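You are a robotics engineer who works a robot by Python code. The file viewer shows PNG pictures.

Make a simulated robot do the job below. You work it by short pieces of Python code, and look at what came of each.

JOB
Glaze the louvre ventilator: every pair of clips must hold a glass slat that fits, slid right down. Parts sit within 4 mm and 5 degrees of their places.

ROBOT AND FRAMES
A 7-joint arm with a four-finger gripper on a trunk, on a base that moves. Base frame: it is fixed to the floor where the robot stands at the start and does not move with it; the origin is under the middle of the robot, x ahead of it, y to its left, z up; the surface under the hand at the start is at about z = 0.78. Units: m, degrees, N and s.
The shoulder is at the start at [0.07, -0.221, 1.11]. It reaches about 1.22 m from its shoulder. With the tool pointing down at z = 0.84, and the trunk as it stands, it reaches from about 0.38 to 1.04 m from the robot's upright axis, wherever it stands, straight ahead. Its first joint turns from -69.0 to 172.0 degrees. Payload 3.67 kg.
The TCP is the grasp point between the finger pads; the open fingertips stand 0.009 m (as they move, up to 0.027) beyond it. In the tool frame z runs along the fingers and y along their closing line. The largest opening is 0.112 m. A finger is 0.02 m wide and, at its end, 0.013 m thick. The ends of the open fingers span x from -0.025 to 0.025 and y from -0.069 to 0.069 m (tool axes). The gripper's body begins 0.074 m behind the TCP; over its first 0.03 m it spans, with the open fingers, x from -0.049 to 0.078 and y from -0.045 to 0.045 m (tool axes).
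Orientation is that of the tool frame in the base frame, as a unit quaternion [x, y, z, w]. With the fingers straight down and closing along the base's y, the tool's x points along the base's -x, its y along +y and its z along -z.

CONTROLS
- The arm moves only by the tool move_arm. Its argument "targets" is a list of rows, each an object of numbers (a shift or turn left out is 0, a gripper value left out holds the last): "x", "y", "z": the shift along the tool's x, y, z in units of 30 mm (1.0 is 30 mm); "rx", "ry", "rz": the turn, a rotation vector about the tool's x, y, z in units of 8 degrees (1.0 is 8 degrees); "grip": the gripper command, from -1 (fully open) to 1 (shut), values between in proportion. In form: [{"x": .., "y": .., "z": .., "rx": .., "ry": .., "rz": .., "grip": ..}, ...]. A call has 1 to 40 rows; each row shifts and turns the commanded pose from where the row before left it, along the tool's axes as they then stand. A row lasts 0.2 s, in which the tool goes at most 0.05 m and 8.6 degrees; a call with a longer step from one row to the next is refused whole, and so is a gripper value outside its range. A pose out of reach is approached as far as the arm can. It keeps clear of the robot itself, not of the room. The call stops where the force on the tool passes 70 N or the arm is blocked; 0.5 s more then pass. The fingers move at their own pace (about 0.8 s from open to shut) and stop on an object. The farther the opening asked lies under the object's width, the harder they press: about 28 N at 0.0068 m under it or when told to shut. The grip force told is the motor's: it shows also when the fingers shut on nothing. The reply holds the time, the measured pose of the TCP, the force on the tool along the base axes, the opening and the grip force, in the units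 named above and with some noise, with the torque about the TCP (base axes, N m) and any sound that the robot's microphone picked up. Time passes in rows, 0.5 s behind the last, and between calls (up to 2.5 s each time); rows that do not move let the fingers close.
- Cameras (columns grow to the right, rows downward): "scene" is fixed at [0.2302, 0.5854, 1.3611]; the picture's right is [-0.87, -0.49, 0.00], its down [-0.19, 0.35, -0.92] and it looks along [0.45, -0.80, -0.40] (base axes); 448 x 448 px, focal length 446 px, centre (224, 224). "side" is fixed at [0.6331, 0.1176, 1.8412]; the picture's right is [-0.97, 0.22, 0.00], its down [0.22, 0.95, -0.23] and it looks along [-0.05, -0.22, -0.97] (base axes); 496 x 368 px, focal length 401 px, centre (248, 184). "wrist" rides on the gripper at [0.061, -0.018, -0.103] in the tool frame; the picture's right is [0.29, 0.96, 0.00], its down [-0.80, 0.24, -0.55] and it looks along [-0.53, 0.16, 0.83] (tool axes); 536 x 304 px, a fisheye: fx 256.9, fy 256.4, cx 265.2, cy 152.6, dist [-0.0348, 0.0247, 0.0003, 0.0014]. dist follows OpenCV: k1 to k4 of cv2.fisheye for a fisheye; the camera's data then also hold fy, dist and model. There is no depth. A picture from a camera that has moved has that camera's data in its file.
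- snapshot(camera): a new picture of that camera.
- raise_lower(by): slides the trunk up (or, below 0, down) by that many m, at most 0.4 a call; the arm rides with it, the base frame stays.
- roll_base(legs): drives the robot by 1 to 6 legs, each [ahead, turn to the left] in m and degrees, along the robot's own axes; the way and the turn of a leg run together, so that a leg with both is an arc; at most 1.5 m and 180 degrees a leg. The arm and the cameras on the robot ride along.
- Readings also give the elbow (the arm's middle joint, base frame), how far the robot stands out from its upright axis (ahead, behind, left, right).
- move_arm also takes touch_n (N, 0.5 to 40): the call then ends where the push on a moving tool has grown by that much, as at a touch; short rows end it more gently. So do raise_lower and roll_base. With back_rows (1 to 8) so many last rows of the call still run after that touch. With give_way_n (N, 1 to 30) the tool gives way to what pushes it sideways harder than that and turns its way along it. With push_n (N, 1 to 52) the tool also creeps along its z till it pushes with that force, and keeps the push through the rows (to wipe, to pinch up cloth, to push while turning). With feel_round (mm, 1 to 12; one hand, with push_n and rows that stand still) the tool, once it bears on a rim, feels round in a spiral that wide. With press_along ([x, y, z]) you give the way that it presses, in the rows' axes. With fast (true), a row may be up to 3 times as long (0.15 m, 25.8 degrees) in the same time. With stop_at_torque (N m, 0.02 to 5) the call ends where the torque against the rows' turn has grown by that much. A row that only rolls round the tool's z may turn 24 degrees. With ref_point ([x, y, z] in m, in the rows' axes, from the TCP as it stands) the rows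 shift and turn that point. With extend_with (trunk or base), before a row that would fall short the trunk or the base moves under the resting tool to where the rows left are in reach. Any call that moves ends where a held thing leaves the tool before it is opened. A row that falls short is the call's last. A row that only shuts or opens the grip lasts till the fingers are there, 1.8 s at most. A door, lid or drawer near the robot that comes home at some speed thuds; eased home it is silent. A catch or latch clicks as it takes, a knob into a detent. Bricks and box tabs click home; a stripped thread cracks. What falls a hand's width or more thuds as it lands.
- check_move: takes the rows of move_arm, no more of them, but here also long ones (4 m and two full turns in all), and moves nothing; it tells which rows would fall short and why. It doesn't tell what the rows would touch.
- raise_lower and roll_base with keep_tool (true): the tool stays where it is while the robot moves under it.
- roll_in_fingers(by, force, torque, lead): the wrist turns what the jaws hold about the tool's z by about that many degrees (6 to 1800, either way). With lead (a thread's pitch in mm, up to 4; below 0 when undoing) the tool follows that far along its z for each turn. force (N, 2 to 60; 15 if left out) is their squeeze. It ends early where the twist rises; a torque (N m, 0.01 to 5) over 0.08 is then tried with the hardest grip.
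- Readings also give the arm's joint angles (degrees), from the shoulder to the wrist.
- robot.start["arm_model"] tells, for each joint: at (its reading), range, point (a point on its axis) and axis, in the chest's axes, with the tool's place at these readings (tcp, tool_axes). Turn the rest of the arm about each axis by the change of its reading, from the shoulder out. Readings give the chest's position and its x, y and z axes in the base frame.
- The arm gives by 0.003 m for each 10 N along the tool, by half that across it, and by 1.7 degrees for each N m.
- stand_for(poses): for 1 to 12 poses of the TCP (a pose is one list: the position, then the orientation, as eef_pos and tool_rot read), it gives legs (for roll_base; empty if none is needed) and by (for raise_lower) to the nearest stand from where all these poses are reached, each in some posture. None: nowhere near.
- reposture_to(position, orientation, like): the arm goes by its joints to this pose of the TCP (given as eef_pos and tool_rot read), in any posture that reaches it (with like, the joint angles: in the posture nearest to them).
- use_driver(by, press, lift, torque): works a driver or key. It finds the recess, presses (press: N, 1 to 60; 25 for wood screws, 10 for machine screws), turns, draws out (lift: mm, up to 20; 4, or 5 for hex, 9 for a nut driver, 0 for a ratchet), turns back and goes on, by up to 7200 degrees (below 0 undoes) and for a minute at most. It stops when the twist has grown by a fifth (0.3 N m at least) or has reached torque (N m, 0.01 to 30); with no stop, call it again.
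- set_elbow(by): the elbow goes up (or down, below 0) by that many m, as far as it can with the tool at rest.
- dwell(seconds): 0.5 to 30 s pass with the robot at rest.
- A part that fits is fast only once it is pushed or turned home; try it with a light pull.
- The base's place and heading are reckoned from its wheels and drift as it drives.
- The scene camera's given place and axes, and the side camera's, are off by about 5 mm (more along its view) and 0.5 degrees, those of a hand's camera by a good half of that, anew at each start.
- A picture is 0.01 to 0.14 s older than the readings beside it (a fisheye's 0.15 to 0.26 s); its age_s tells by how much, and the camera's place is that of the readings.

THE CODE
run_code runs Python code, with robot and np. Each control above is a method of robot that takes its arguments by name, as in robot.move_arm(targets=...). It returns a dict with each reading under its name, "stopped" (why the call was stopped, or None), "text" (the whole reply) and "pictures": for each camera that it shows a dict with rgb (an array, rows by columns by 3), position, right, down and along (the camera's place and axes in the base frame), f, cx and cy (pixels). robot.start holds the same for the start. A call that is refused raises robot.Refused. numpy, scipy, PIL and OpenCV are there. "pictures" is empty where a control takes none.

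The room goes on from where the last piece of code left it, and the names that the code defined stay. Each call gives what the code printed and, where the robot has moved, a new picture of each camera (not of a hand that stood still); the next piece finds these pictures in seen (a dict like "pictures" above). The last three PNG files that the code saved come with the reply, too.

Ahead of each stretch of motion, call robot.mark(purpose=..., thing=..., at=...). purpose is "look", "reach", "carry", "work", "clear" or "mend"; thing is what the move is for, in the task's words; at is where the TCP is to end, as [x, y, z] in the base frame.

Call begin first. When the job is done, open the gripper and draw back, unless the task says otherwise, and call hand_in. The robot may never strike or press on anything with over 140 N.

Request:
begin()

```text
The code runs in /workdir/runs/start0.
time: 0.0
eef_pos: [0.6333, -0.3197, 1.1998]
tool_rot: [0.0, 1.0, 0.0, 0.0]
ft_force: [0.5, -0.4, -0.2]
ft_torque: [0.0, 0.01, -0.02]
grip_width: 0.1122
grasp_force: 0.1
joint angles: [169.6, 1.3, -10.1, 107.6, 0.6, -61.9, -10.4]
elbow: [0.1973, -0.238, 1.615]
trunk travel left (down, up): [-0.558, 0.282]
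robot x, y, heading: [-0.0017, -0.001, 0.0]
stands out: [0.691, 0.28, 0.3, 0.398]
chest position: [0.0004, -0.0012, 1.1109]
chest axes: [[1.0, 0.0, -0.0001], [0.0, 1.0, 0.0003], [0.0001, -0.0003, 1.0]]
at 0 s; pictures: scene, wrist, side
```

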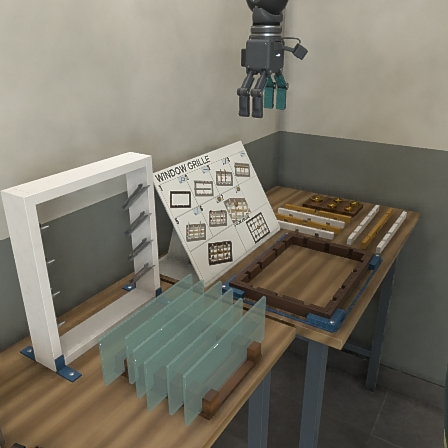

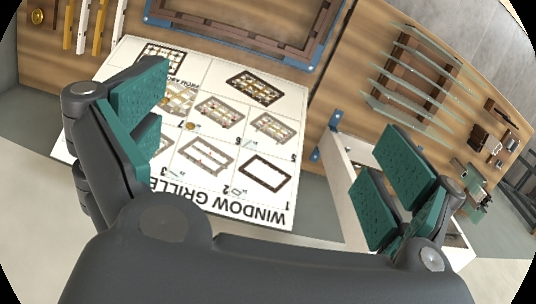

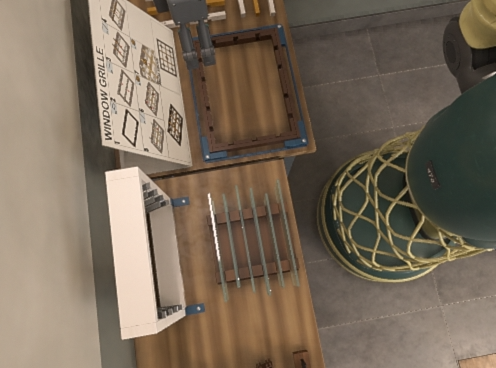

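```python
import cv2, json
from PIL import Image
S=robot.start
print({k:(v if k not in('pictures',) else None) for k,v in S.items()})
for c,p in S['pictures'].items():
    print(c,{k:v for k,v in p.items() if k!='rgb'})
def crop(p,box,s,name):
    im=p['rgb'] if isinstance(p,dict) else p
    x0,y0,x1,y1=box
    o=cv2.resize(np.asarray(im)[y0:y1,x0:x1],None,fx=s,fy=s,interpolation=cv2.INTER_CUBIC)
    Image.fromarray(o).save(name)
crop(S['pictures']['scene'],(0,130,290,440),4,'a.png')
crop(S['pictures']['side'],(90,150,320,350),5,'b.png')
crop(S['pictures']['wrist'],(290,0,536,304),4,'c.png')
```

```text
{'stopped': None, 'text': 'time: 0.0\neef_pos: [0.6333, -0.3197, 1.1998]\ntool_rot: [0.0, 1.0, 0.0, 0.0]\nft_force: [0.5, -0.4, -0.2]\nft_torque: [0.0, 0.01, -0.02]\ngrip_width: 0.1122\ngrasp_force: 0.1\njoint angles: [169.6, 1.3, -10.1, 107.6, 0.6, -61.9, -10.4]\nelbow: [0.1973, -0.238, 1.615]\ntrunk travel left (down, up): [-0.558, 0.282]\nrobot x, y, heading: [-0.0017, -0.001, 0.0]\nstands out: [0.691, 0.28, 0.3, 0.398]\nchest position: [0.0004, -0.0012, 1.1109]\nchest axes: [[1.0, 0.0, -0.0001], [0.0, 1.0, 0.0003], [0.0001, -0.0003, 1.0]]', 'time': 0.0, 'eef_pos': [0.6333, -0.3197, 1.1998], 'tool_rot': [0.0, 1.0, 0.0, 0.0], 'ft_force': [0.5, -0.4, -0.2], 'ft_torque': [0.0, 0.01, -0.02], 'grip_width': 0.1122, 'grasp_force': 0.1, 'joint angles': [169.6, 1.3, -10.1, 107.6, 0.6, -61.9, -10.4], 'elbow': [0.1973, -0.238, 1.615], 'trunk travel left (down, up)': [-0.558, 0.282], 'robot x, y, heading': [-0.0017, -0.001, 0.0], 'stands out': [0.691, 0.28, 0.3, 0.398], 'chest position': [0.0004, -0.0012, 1.1109], 'chest axes': [[1.0, 0.0, -0.0001], [0.0, 1.0, 0.0003], [0.0001, -0.0003, 1.0]], 'pictures': None, 'arm_model': {'at': [169.57, 1.3, -10.06, 107.56, 0.61, -61.95, -10.4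], 'range': [[-66.0, 170.0], [-23.0, 147.0], [-147.0, 147.0], [2.0, 144.0], [-164.0, 164.0], [-115.0, 115.0], [-172.0, 172.0]], 'point': [[0.0699, -0.1358, 0.0001], [0.0699, -0.2211, 0.0002], [0.0981, -0.2246, 0.1536], [0.1993, -0.2391, 0.5048], [0.3496, -0.2664, 0.4649], [0.6329, -0.3185, 0.3114], [0.6329, -0.3186, 0.2564]], 'axis': [[0.0, -1.0, 0.0003], [0.9835, -0.0001, -0.1809], [0.1808, -0.0224, 0.9833], [0.1758, 0.9844, -0.0099], [0.868, -0.1597, -0.4701], [-0.1807, -0.9835, 0.0006], [0.0001, -0.0006, -1.0]], 'slides': [False, False, False, False, False, False, False], 'tcp': [0.6329, -0.3187, 0.0899], 'tool_axes': [[-1.0, 0.0002, -0.0001], [0.0002, 1.0, -0.0006], [0.0001, -0.0006, -1.0]]}}
scene {'position': array([0.2302, 0.5854, 1.3611]), 'right': array([-0.8739, -0.4861,  0.    ]), 'down': array([-0.1948,  0.3502, -0.9162]), 'along': array([ 0.4454, -0.8006, -0.4008]), 'f': 446.4, 'cx': 224.0, 'cy': 224.0, 'age_s': 0.034}
wrist {'position': array([ 0.5722, -0.3376,  1.3033]), 'right': array([-0.2879,  0.9577, -0.    ]), 'down': array([0.7972, 0.2397, 0.554 ]), 'along': array([ 0.5306,  0.1595, -0.8325]), 'f': 256.9, 'cx': 265.2, 'cy': 152.6, 'fy': 256.4, 'dist': array([-0.0348,  0.0247,  0.0003,  0.0014]), 'model': 'fisheye', 'age_s': 0.232}
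side {'position': array([0.6331, 0.1176, 1.8412]), 'right': array([-0.9744,  0.2249,  0.    ]), 'down': array([ 0.2189,  0.9482, -0.2301]), 'along': array([-0.0518, -0.2242, -0.9732]), 'f': 400.6, 'cx': 248.0, 'cy': 184.0, 'age_s': 0.034}
at 0 s; pictures: a.png, b.png, c.png
```

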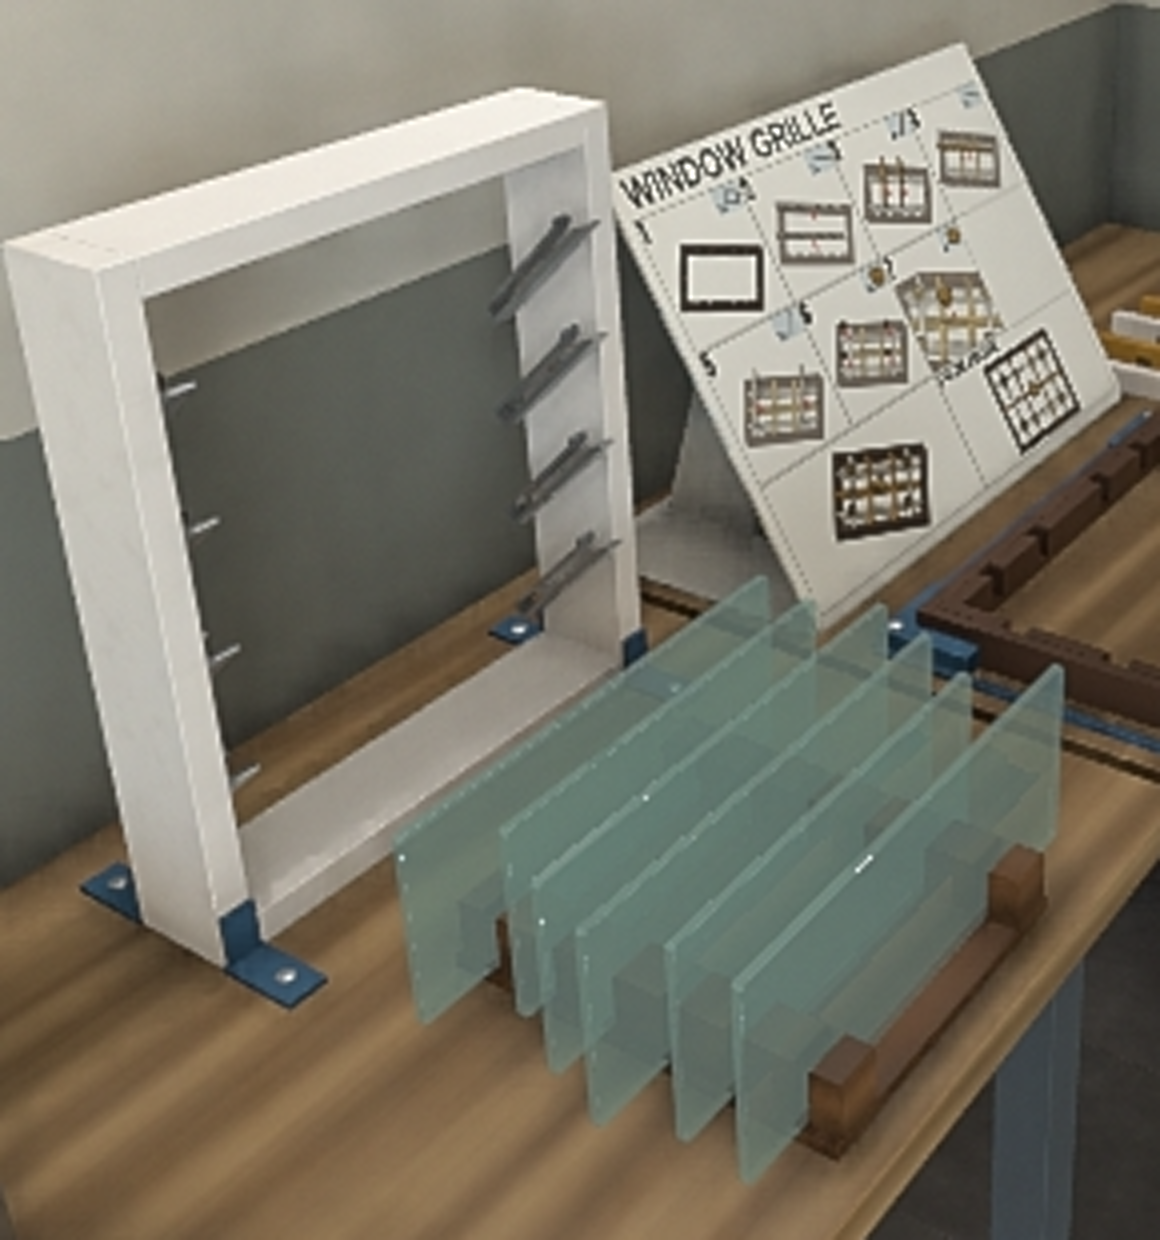

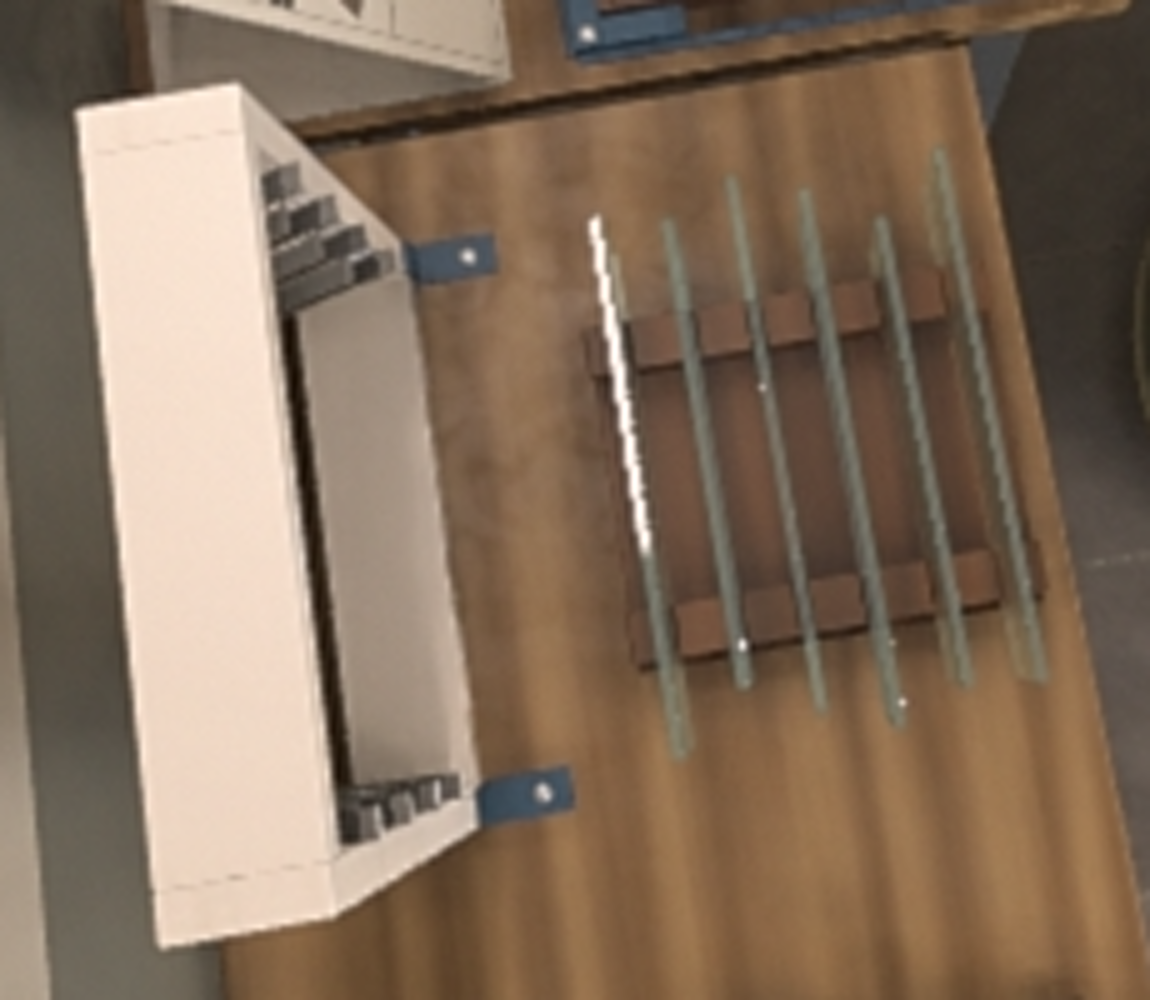

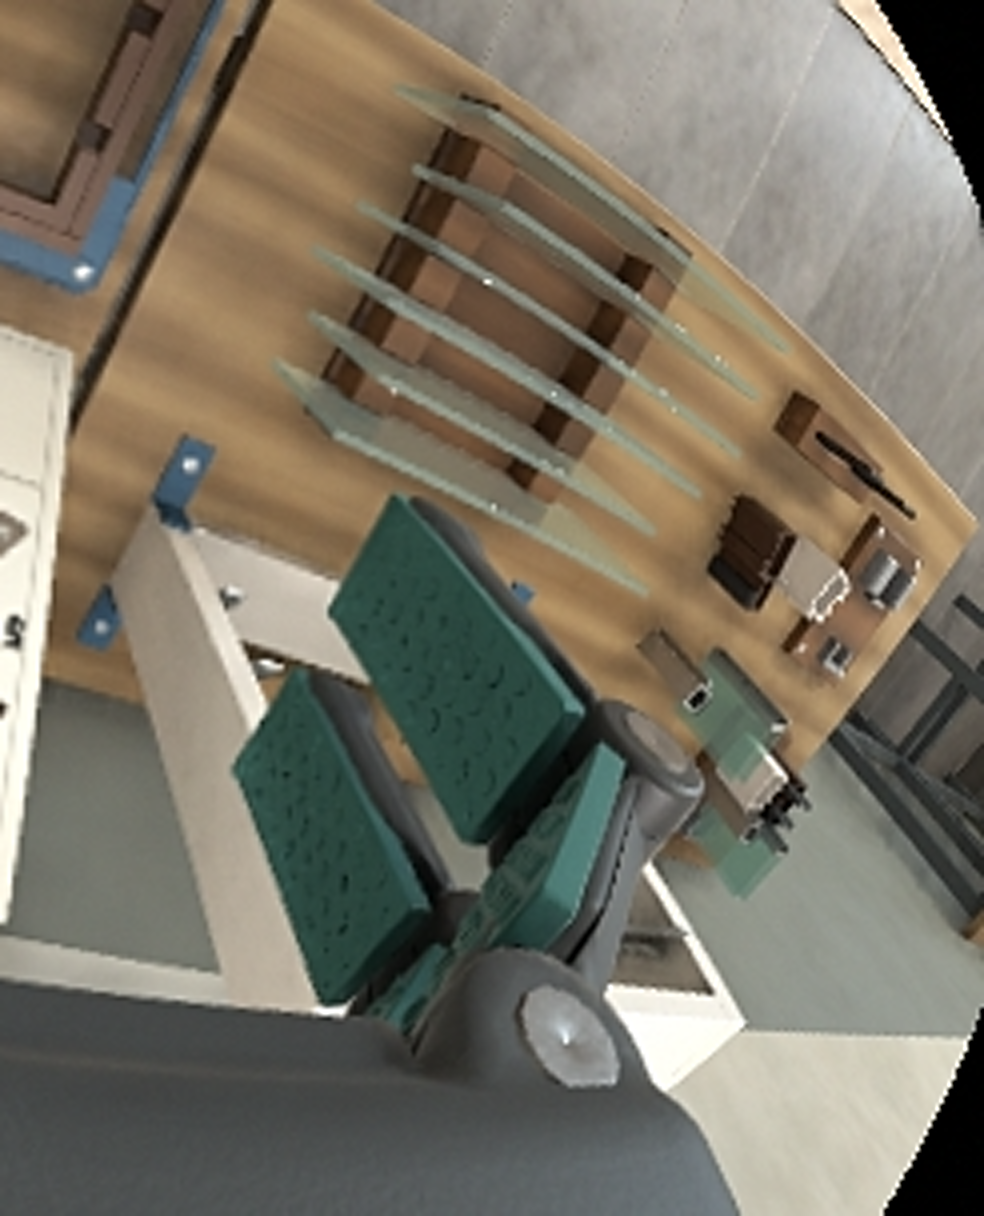

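```python
def avg(cam,n=8):
    ims=[]
    for i in range(n):
        r=robot.snapshot(camera=cam)
        p=r['pictures'][cam]
        ims.append(np.asarray(p['rgb']).astype(np.float32))
    q=dict(p); q['f32']=np.mean(ims,0); q['rgb']=np.clip(q['f32']+.5,0,255).astype(np.uint8); q['sd']=np.std(ims,0).mean()
    return q
sc0=avg('scene',12); sd0=avg('side',12); wr0=avg('wrist',12)
print(sc0['sd'],sd0['sd'],wr0['sd'])
print(robot.snapshot(camera='side')['text'])
def gcrop(p,box,s,name,step=10,pts=None,lines=None,gamma=1.0):
    im=p['rgb'] if isinstance(p,dict) else p
    x0,y0,x1,y1=box
    o=cv2.resize(np.asarray(im)[y0:y1,x0:x1],None,fx=s,fy=s,interpolation=cv2.INTER_CUBIC)
    if gamma!=1: o=(255*(o/255.)**gamma).astype(np.uint8)
    o=np.ascontiguousarray(o)
    # coordinates: pixel centre i has coordinate i+0.5
    if step:
        for x in range((x0//step+1)*step,x1,step):
            X=int((x-x0)*s); cv2.line(o,(X,0),(X,8),(255,255,0),1); cv2.putText(o,str(x),(X-12,20),0,0.4,(255,255,0),1)
        for y in range((y0//step+1)*step,y1,step):
            Y=int((y-y0)*s); cv2.line(o,(0,Y),(8,Y),(255,255,0),1); cv2.putText(o,str(y),(10,Y+4),0,0.4,(255,255,0),1)
    T=lambda q:(int(round(((q[0]-x0)*s-.5)*16)),int(round(((q[1]-y0)*s-.5)*16)))
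    if pts is not None:
        for q in pts: cv2.circle(o,T(q),40,(255,0,0),1,cv2.LINE_AA,4)
    if lines is not None:
        for l in lines:
            for a,b in zip(l[:-1],l[1:]): cv2.line(o,T(a),T(b),(255,0,0),1,cv2.LINE_AA,4)
    Image.fromarray(o).save(name)
gcrop(sc0,(100,145,180,305),8,'a.png')
gcrop(sd0,(100,160,200,230),12,'b.png')
gcrop(sd0,(110,280,210,350),12,'c.png')
```

```text
0.7182938 0.7163562 4.5218706
taken
at 0 s; pictures: a.png, b.png, c.png
```

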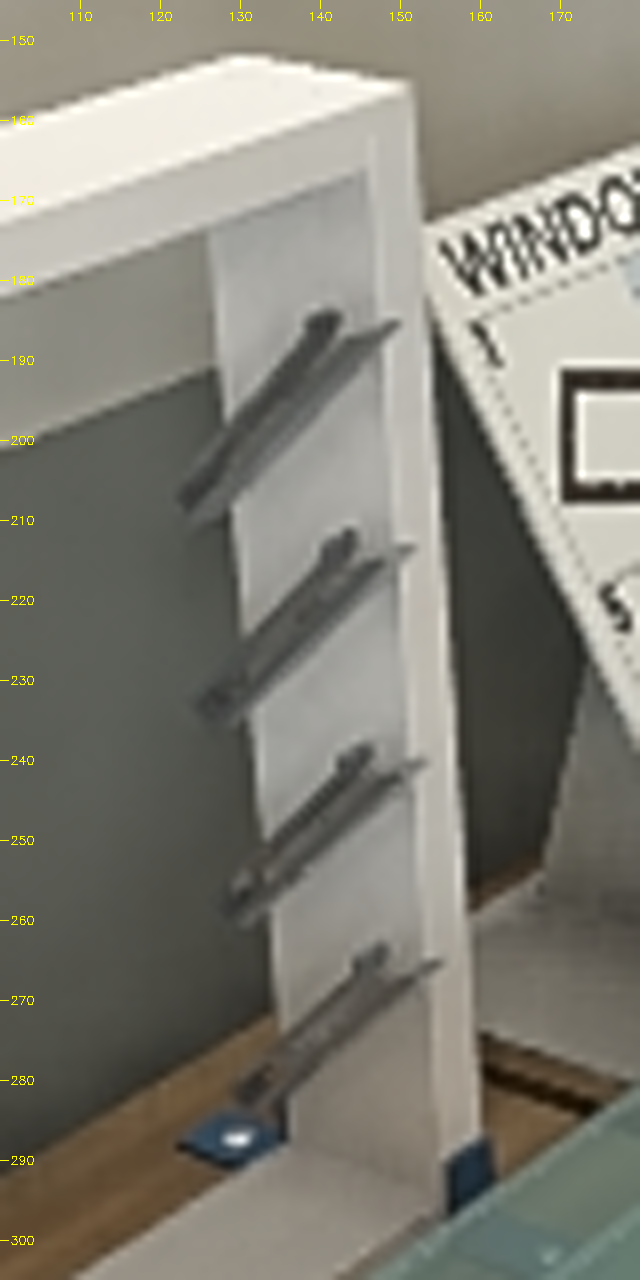

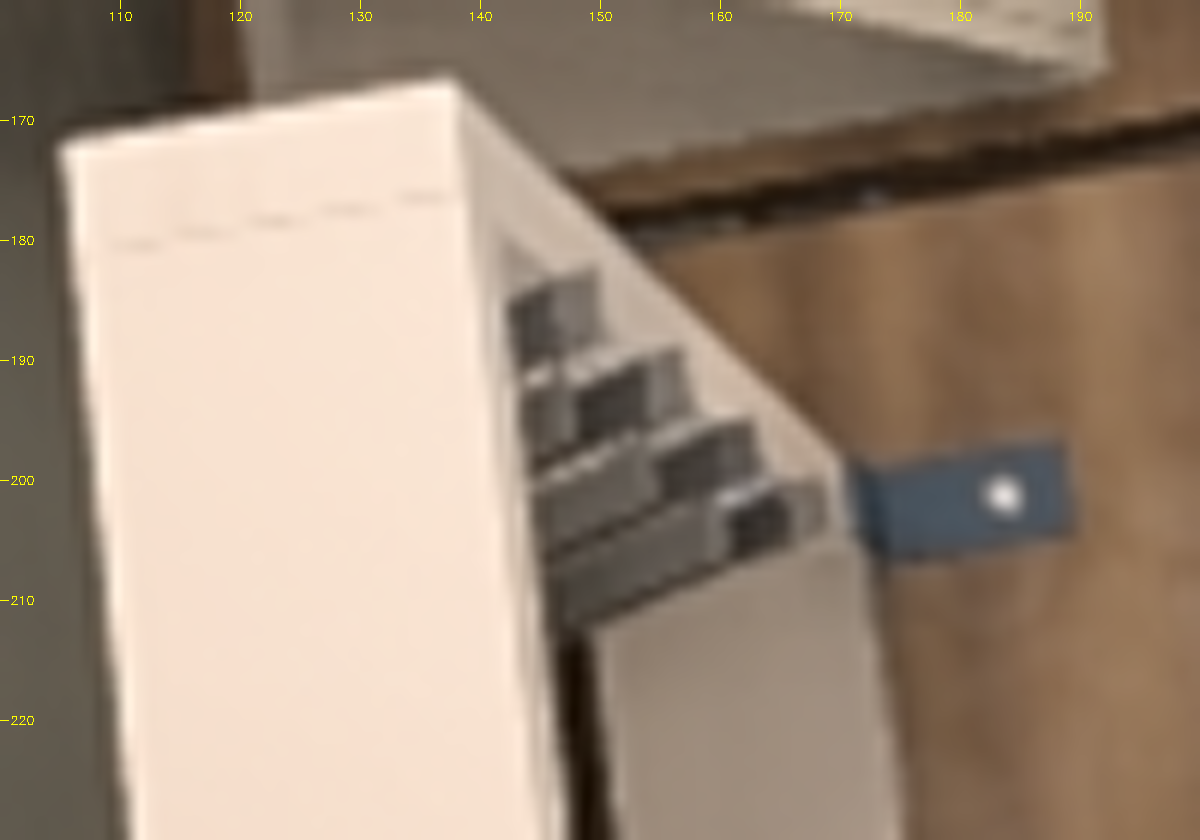

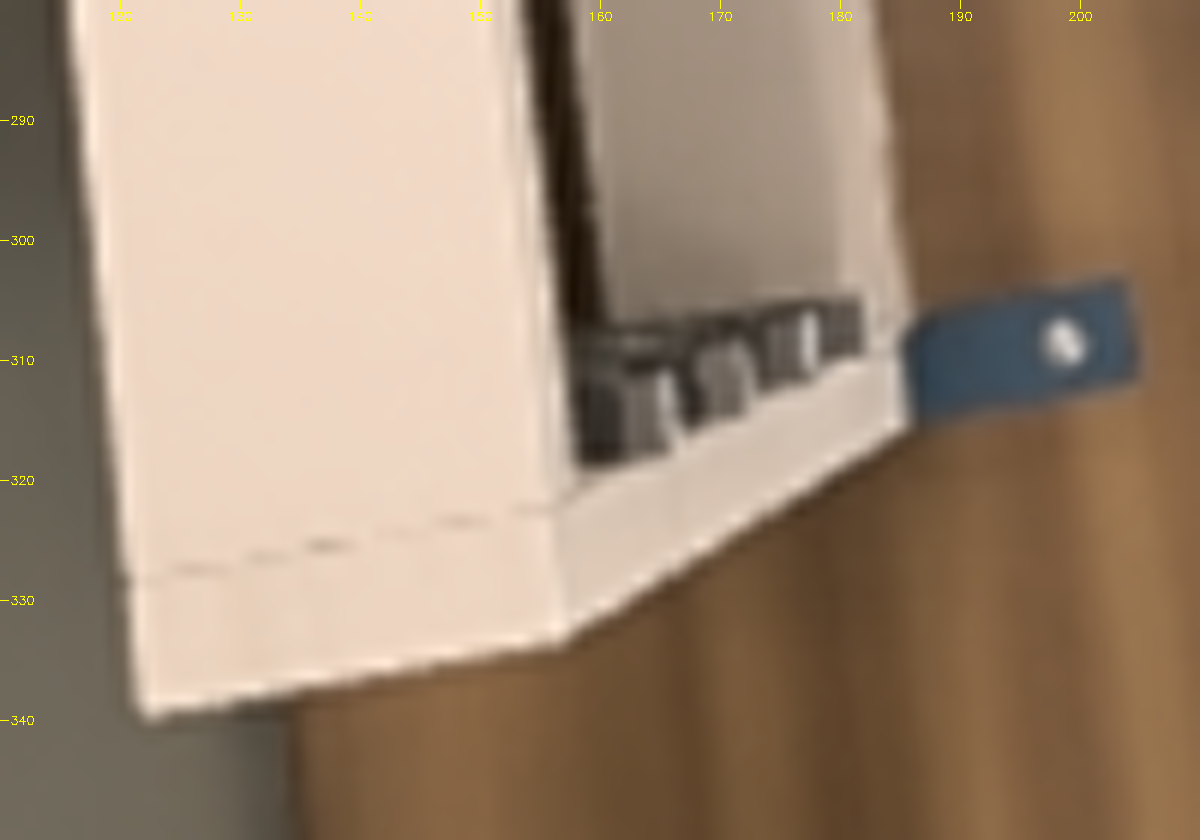

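```python
gcrop(sc0,(0,175,90,285),10,'a.png')
gcrop(sc0,(0,280,110,390),10,'b.png')
gcrop(sc0,(90,265,280,435),6,'c.png')
```

```text
at 0 s; pictures: a.png, b.png, c.png
```

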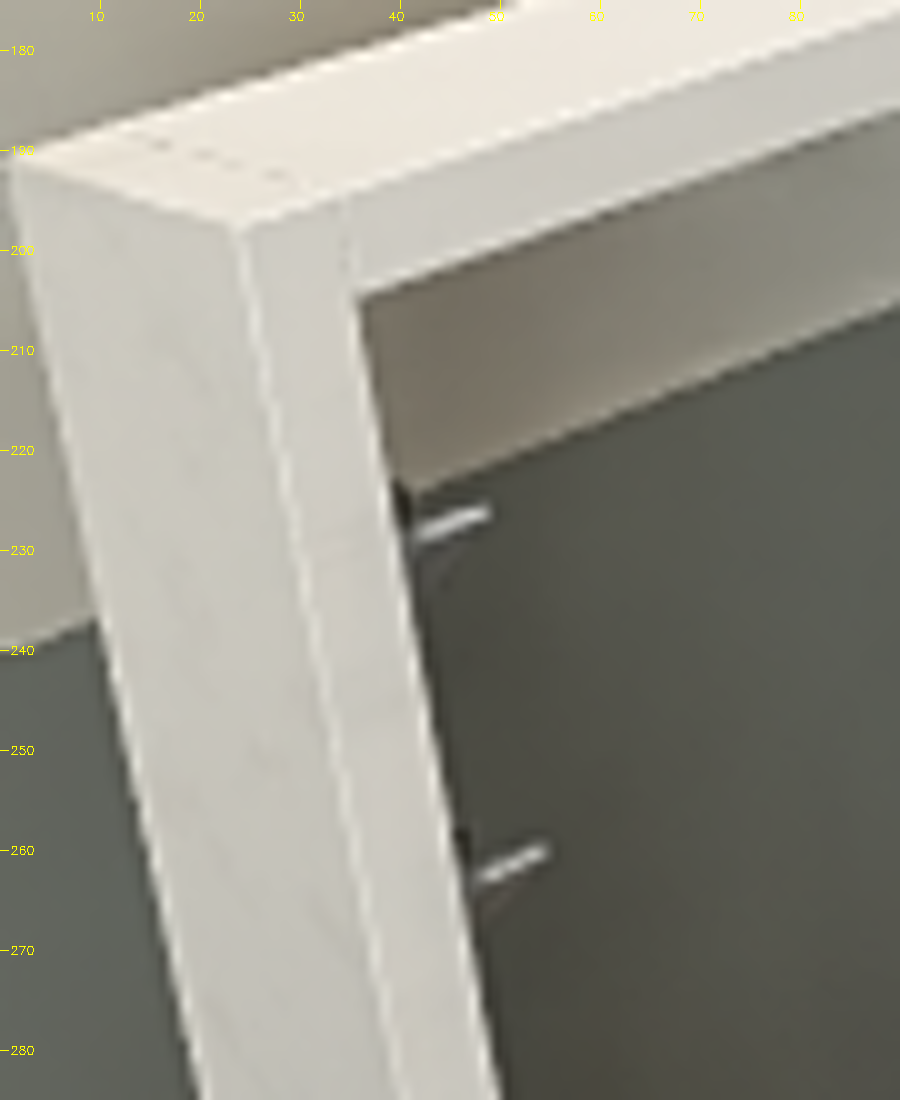

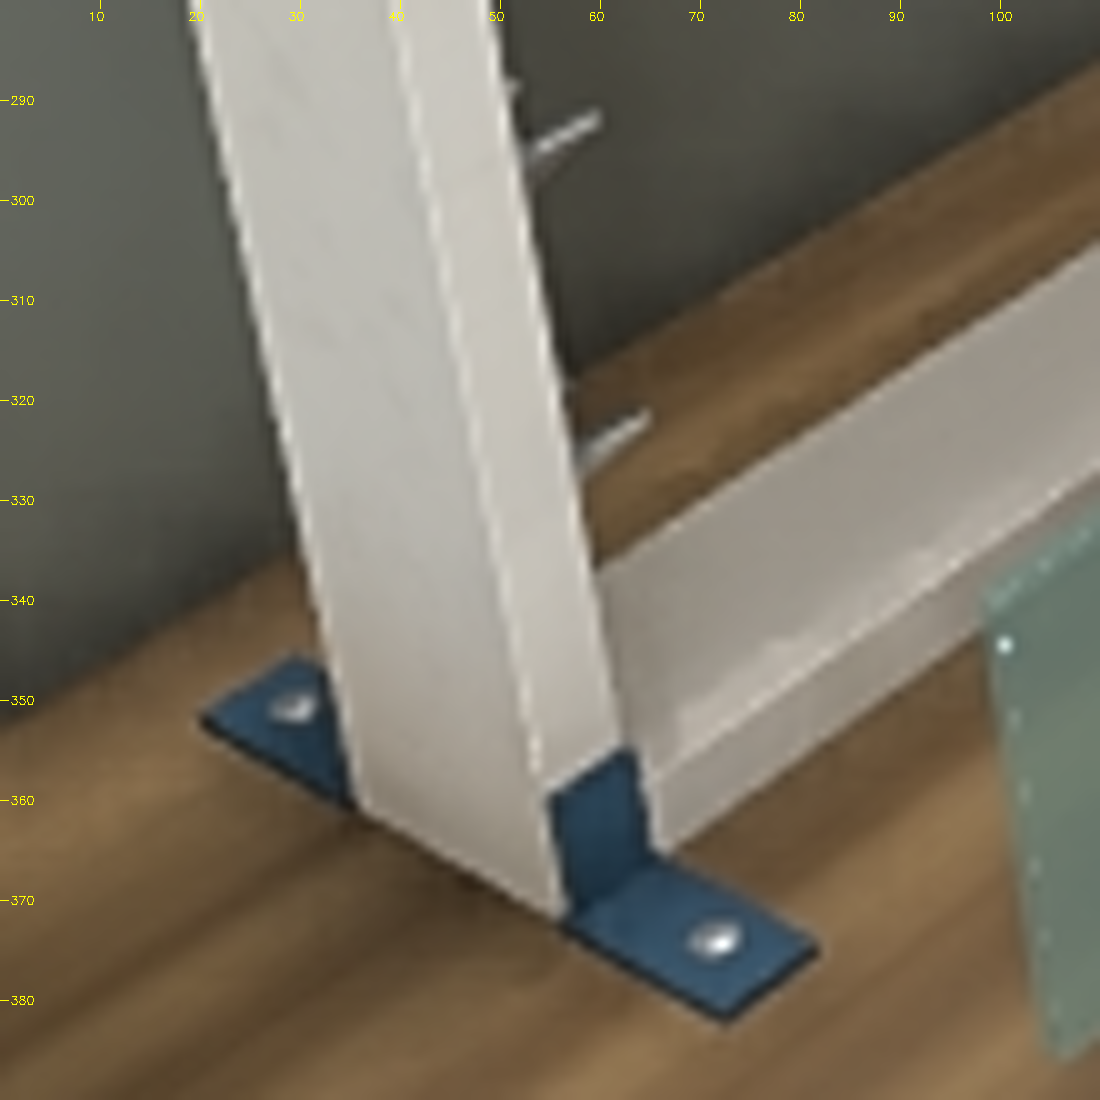

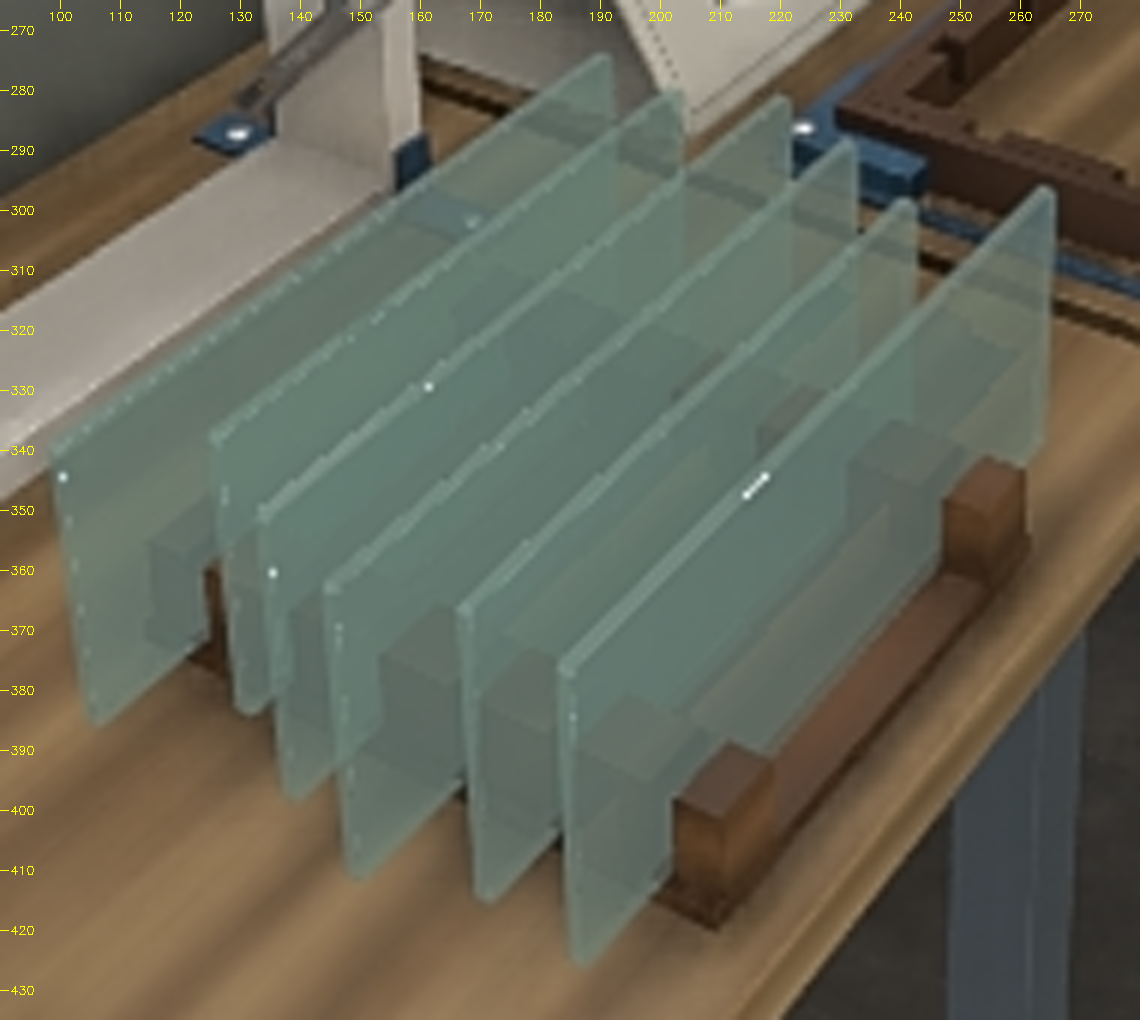

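```python
gcrop(sd0,(195,170,310,240),10,'a.png')
gcrop(sd0,(200,245,315,315),10,'b.png')
gcrop(wr0,(345,10,500,160),7,'c.png')
```

```text
at 0 s; pictures: a.png, b.png, c.png
```

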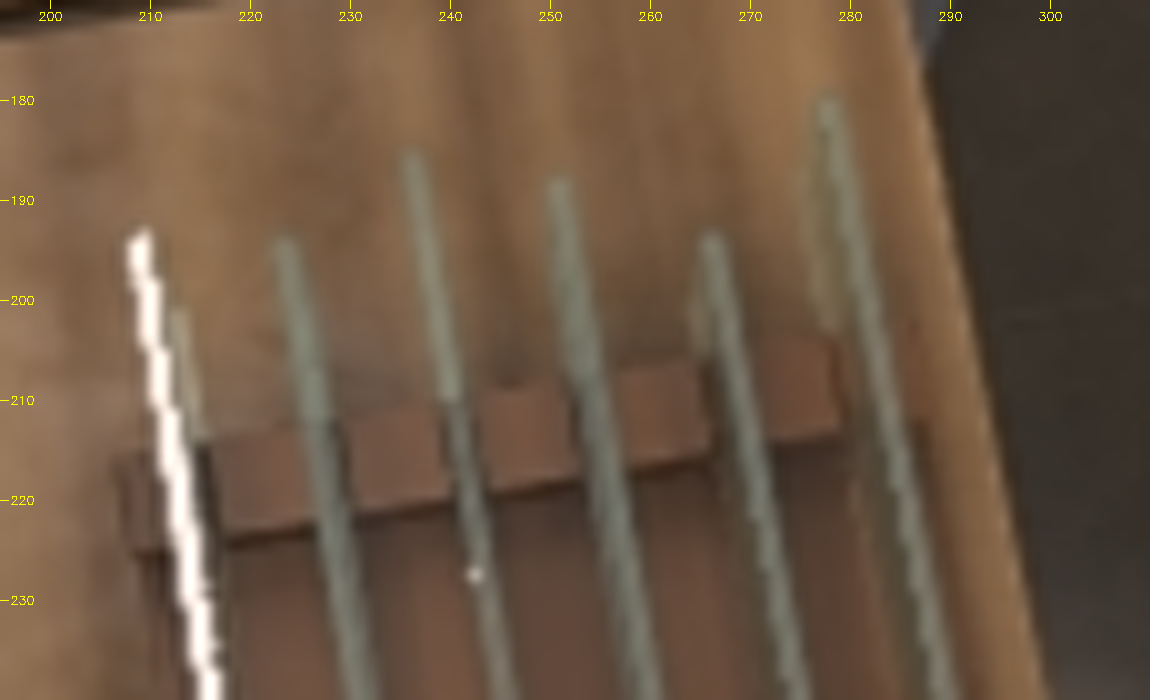

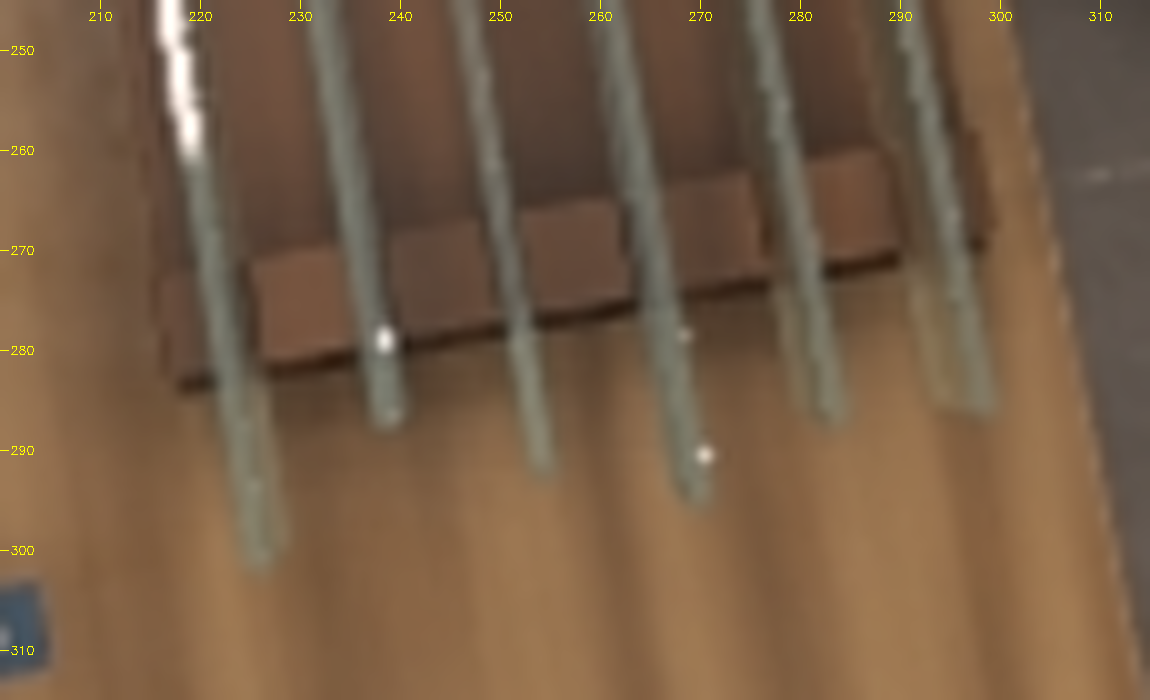

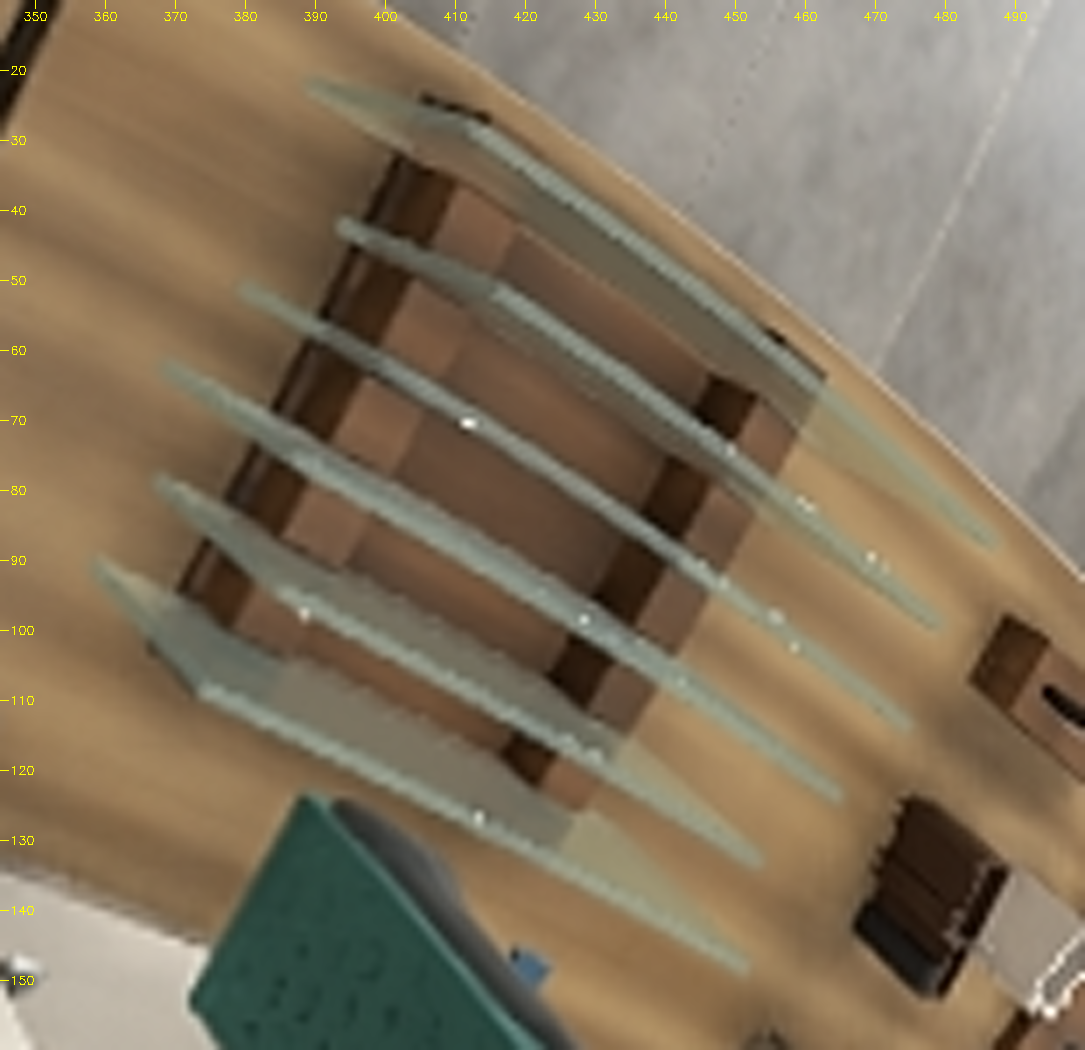

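```python
from scipy.spatial.transform import Rotation as Rot
from scipy.optimize import least_squares
def camR(p):
    M=np.array([p['right'],p['down'],p['along']],float)
    U,_,Vt=np.linalg.svd(M); return U@Vt
def projc(p,c):
    c=np.atleast_2d(c)
    if p.get('model')=='fisheye':
        r=np.hypot(c[:,0],c[:,1]); th=np.arctan2(r,c[:,2]); k=p['dist']
        td=th*(1+k[0]*th**2+k[1]*th**4+k[2]*th**6+k[3]*th**8)
        s=td/np.maximum(r,1e-12)
        return np.c_[p['f']*c[:,0]*s+p['cx'],p['fy']*c[:,1]*s+p['cy']]
    return np.c_[p['f']*c[:,0]/c[:,2]+p['cx'],p['f']*c[:,1]/c[:,2]+p['cy']]
def proj(p,X):
    X=np.atleast_2d(np.array(X,float))
    return projc(p,(X-np.array(p['position']))@camR(p).T)
def ray(p,uv):
    u,v=uv
    if p.get('model')=='fisheye':
        a=(u-p['cx'])/p['f']; b=(v-p['cy'])/p['fy']; td=np.hypot(a,b); th=td;k=p['dist']
        for i in range(30): th=td/(1+k[0]*th**2+k[1]*th**4+k[2]*th**6+k[3]*th**8)
        d=np.array([a/td*np.sin(th),b/td*np.sin(th),np.cos(th)])
    else:
        d=np.array([(u-p['cx'])/p['f'],(v-p['cy'])/p['f'],1]); d/=np.linalg.norm(d)
    return np.array(p['position'],float),camR(p).T@d
def tri(obs):
    A=np.zeros((3,3));b=np.zeros(3)
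    for p,uv in obs:
        o,d=ray(p,uv);M=np.eye(3)-np.outer(d,d);A+=M;b+=M@o
    X=np.linalg.solve(A,b)
    return X,[np.round(proj(p,X)[0]-uv,1).tolist() for p,uv in obs]
def onz(p,uv,z):
    o,d=ray(p,uv); return o+d*(z-o[2])/d[2]
np.set_printoptions(precision=4,suppress=True,linewidth=160)
# top ends: R (y small), L (y large); slat 0 = nearest to frame
sideR=[(208.7,193.0),(223.3,193.4),(236.0,184.6),(250.9,187.6),(266.1,193.0),(277.6,179.4)]
sideL=[(225.8,302.3),(238.6,288.2),(254.5,293.0),(269.9,295.8),(283.8,288.0),(298.6,286.6)]
scR=[(191.0,273.7),(203.0,279.5),(220.6,280.7),(232.0,287.8),(241.7,297.7),(264.8,295.5)]
scL=[(99.3,339.8),(125.8,337.8),(133.8,350.6),(145.2,362.6),(167.3,366.2),(184.2,376.2)]
scLb=[(105.8,386.5),(130.8,385),(138.8,399),(149,412.3),(170.6,416),(186.6,426.8)]
wL=[(452.2,148.3),(454.2,133.2),(465.7,124.2),(475.5,113.8),(479.7,99.7),(487.5,88)]
wRb=[(358.2,90),(367,78.3),(368,62),(378.8,50.8),(393,41.8),(388.5,22)]
for i in range(6):
    a,ra=tri([(sd0,sideR[i]),(sc0,scR[i])]); b,rb=tri([(sd0,sideL[i]),(sc0,scL[i]),(wr0,wL[i])])
    print(i,a,b,'len',round(np.linalg.norm(a-b),4),'yaw',round(np.degrees(np.arctan2(-(b-a)[0],(b-a)[1])),2),ra,rb)
F={'TRf':[(sd0,(138,166.3)),(sc0,(151.5,155.5))],'TRb':[(sd0,(105,171.8)),(sc0,(129.3,151.6))],
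'TLf':[(sd0,(157.2,333.3)),(sc0,(24,198))],'TLb':[(sd0,(121.6,340)),(sc0,(0.8,190.7))],
'screwL':[(sd0,(198.6,308.5)),(sc0,(71.5,373.9))],'screwR':[(sd0,(183.6,201.3)),(sc0,(168.5,302))]}
for k,o in F.items(): print(k,*tri(o))
gcrop(wr0,(295,95,385,200),10,'a.png')
gcrop(wr0,(420,200,500,290),10,'b.png')
gcrop(sc0,(220,0,320,130),8,'c.png')
```

```text
0 [ 0.6843 -0.0981  0.8901] [0.6964 0.1606 0.8919] len 0.259 yaw -2.67 [[-1.3, 1.5], [2.3, -0.4]] [[-0.7, 1.8], [2.8, -0.4], [-0.2, 0.3]]
1 [ 0.6497 -0.0893  0.8905] [0.661  0.1363 0.8926] len 0.2259 yaw -2.86 [[-1.2, 1.4], [2.2, -0.4]] [[-0.6, 1.5], [2.7, -0.2], [-0.2, 0.4]]
2 [ 0.6156 -0.1035  0.8904] [0.6284 0.1551 0.8932] len 0.2589 yaw -2.84 [[-1.4, 1.6], [2.5, -0.5]] [[-0.8, 1.7], [2.9, -0.5], [-0.2, 0.2]]
3 [ 0.5816 -0.088   0.8921] [0.5952 0.1686 0.893 ] len 0.257 yaw -3.04 [[-1.3, 1.4], [2.3, -0.4]] [[-0.7, 1.5], [2.8, -0.3], [-0.2, 0.4]]
4 [ 0.5489 -0.0667  0.8915] [0.561  0.1585 0.8924] len 0.2256 yaw -3.08 [[-1.3, 1.5], [2.5, -0.5]] [[-1.1, 1.3], [2.9, -0.1], [0.1, 0.2]]
5 [ 0.5134 -0.0936  0.8924] [0.5272 0.1635 0.8925] len 0.2574 yaw -3.07 [[-1.2, 1.3], [2.2, -0.5]] [[-1.1, 1.5], [2.9, -0.4], [-0.0, 0.1]]
TRf [ 0.7896 -0.1239  1.1242] [[-1.4, 1.7], [2.0, -0.2]]
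TRb [ 0.8509 -0.1274  1.1237] [[-1.4, 1.7], [1.9, -0.1]]
TLf [0.8049 0.173  1.1243] [[-1.0, 1.8], [2.2, 0.1]]
TLb [0.8646 0.1696 1.1248] [[-0.8, 1.5], [1.8, 0.2]]
screwL [0.7741 0.1645 0.7889] [[-1.1, 1.9], [3.0, -0.4]]
screwR [ 0.7598 -0.1146  0.7859] [[-1.2, 1.5], [2.2, -0.3]]
at 0 s; pictures: a.png, b.png, c.png
```

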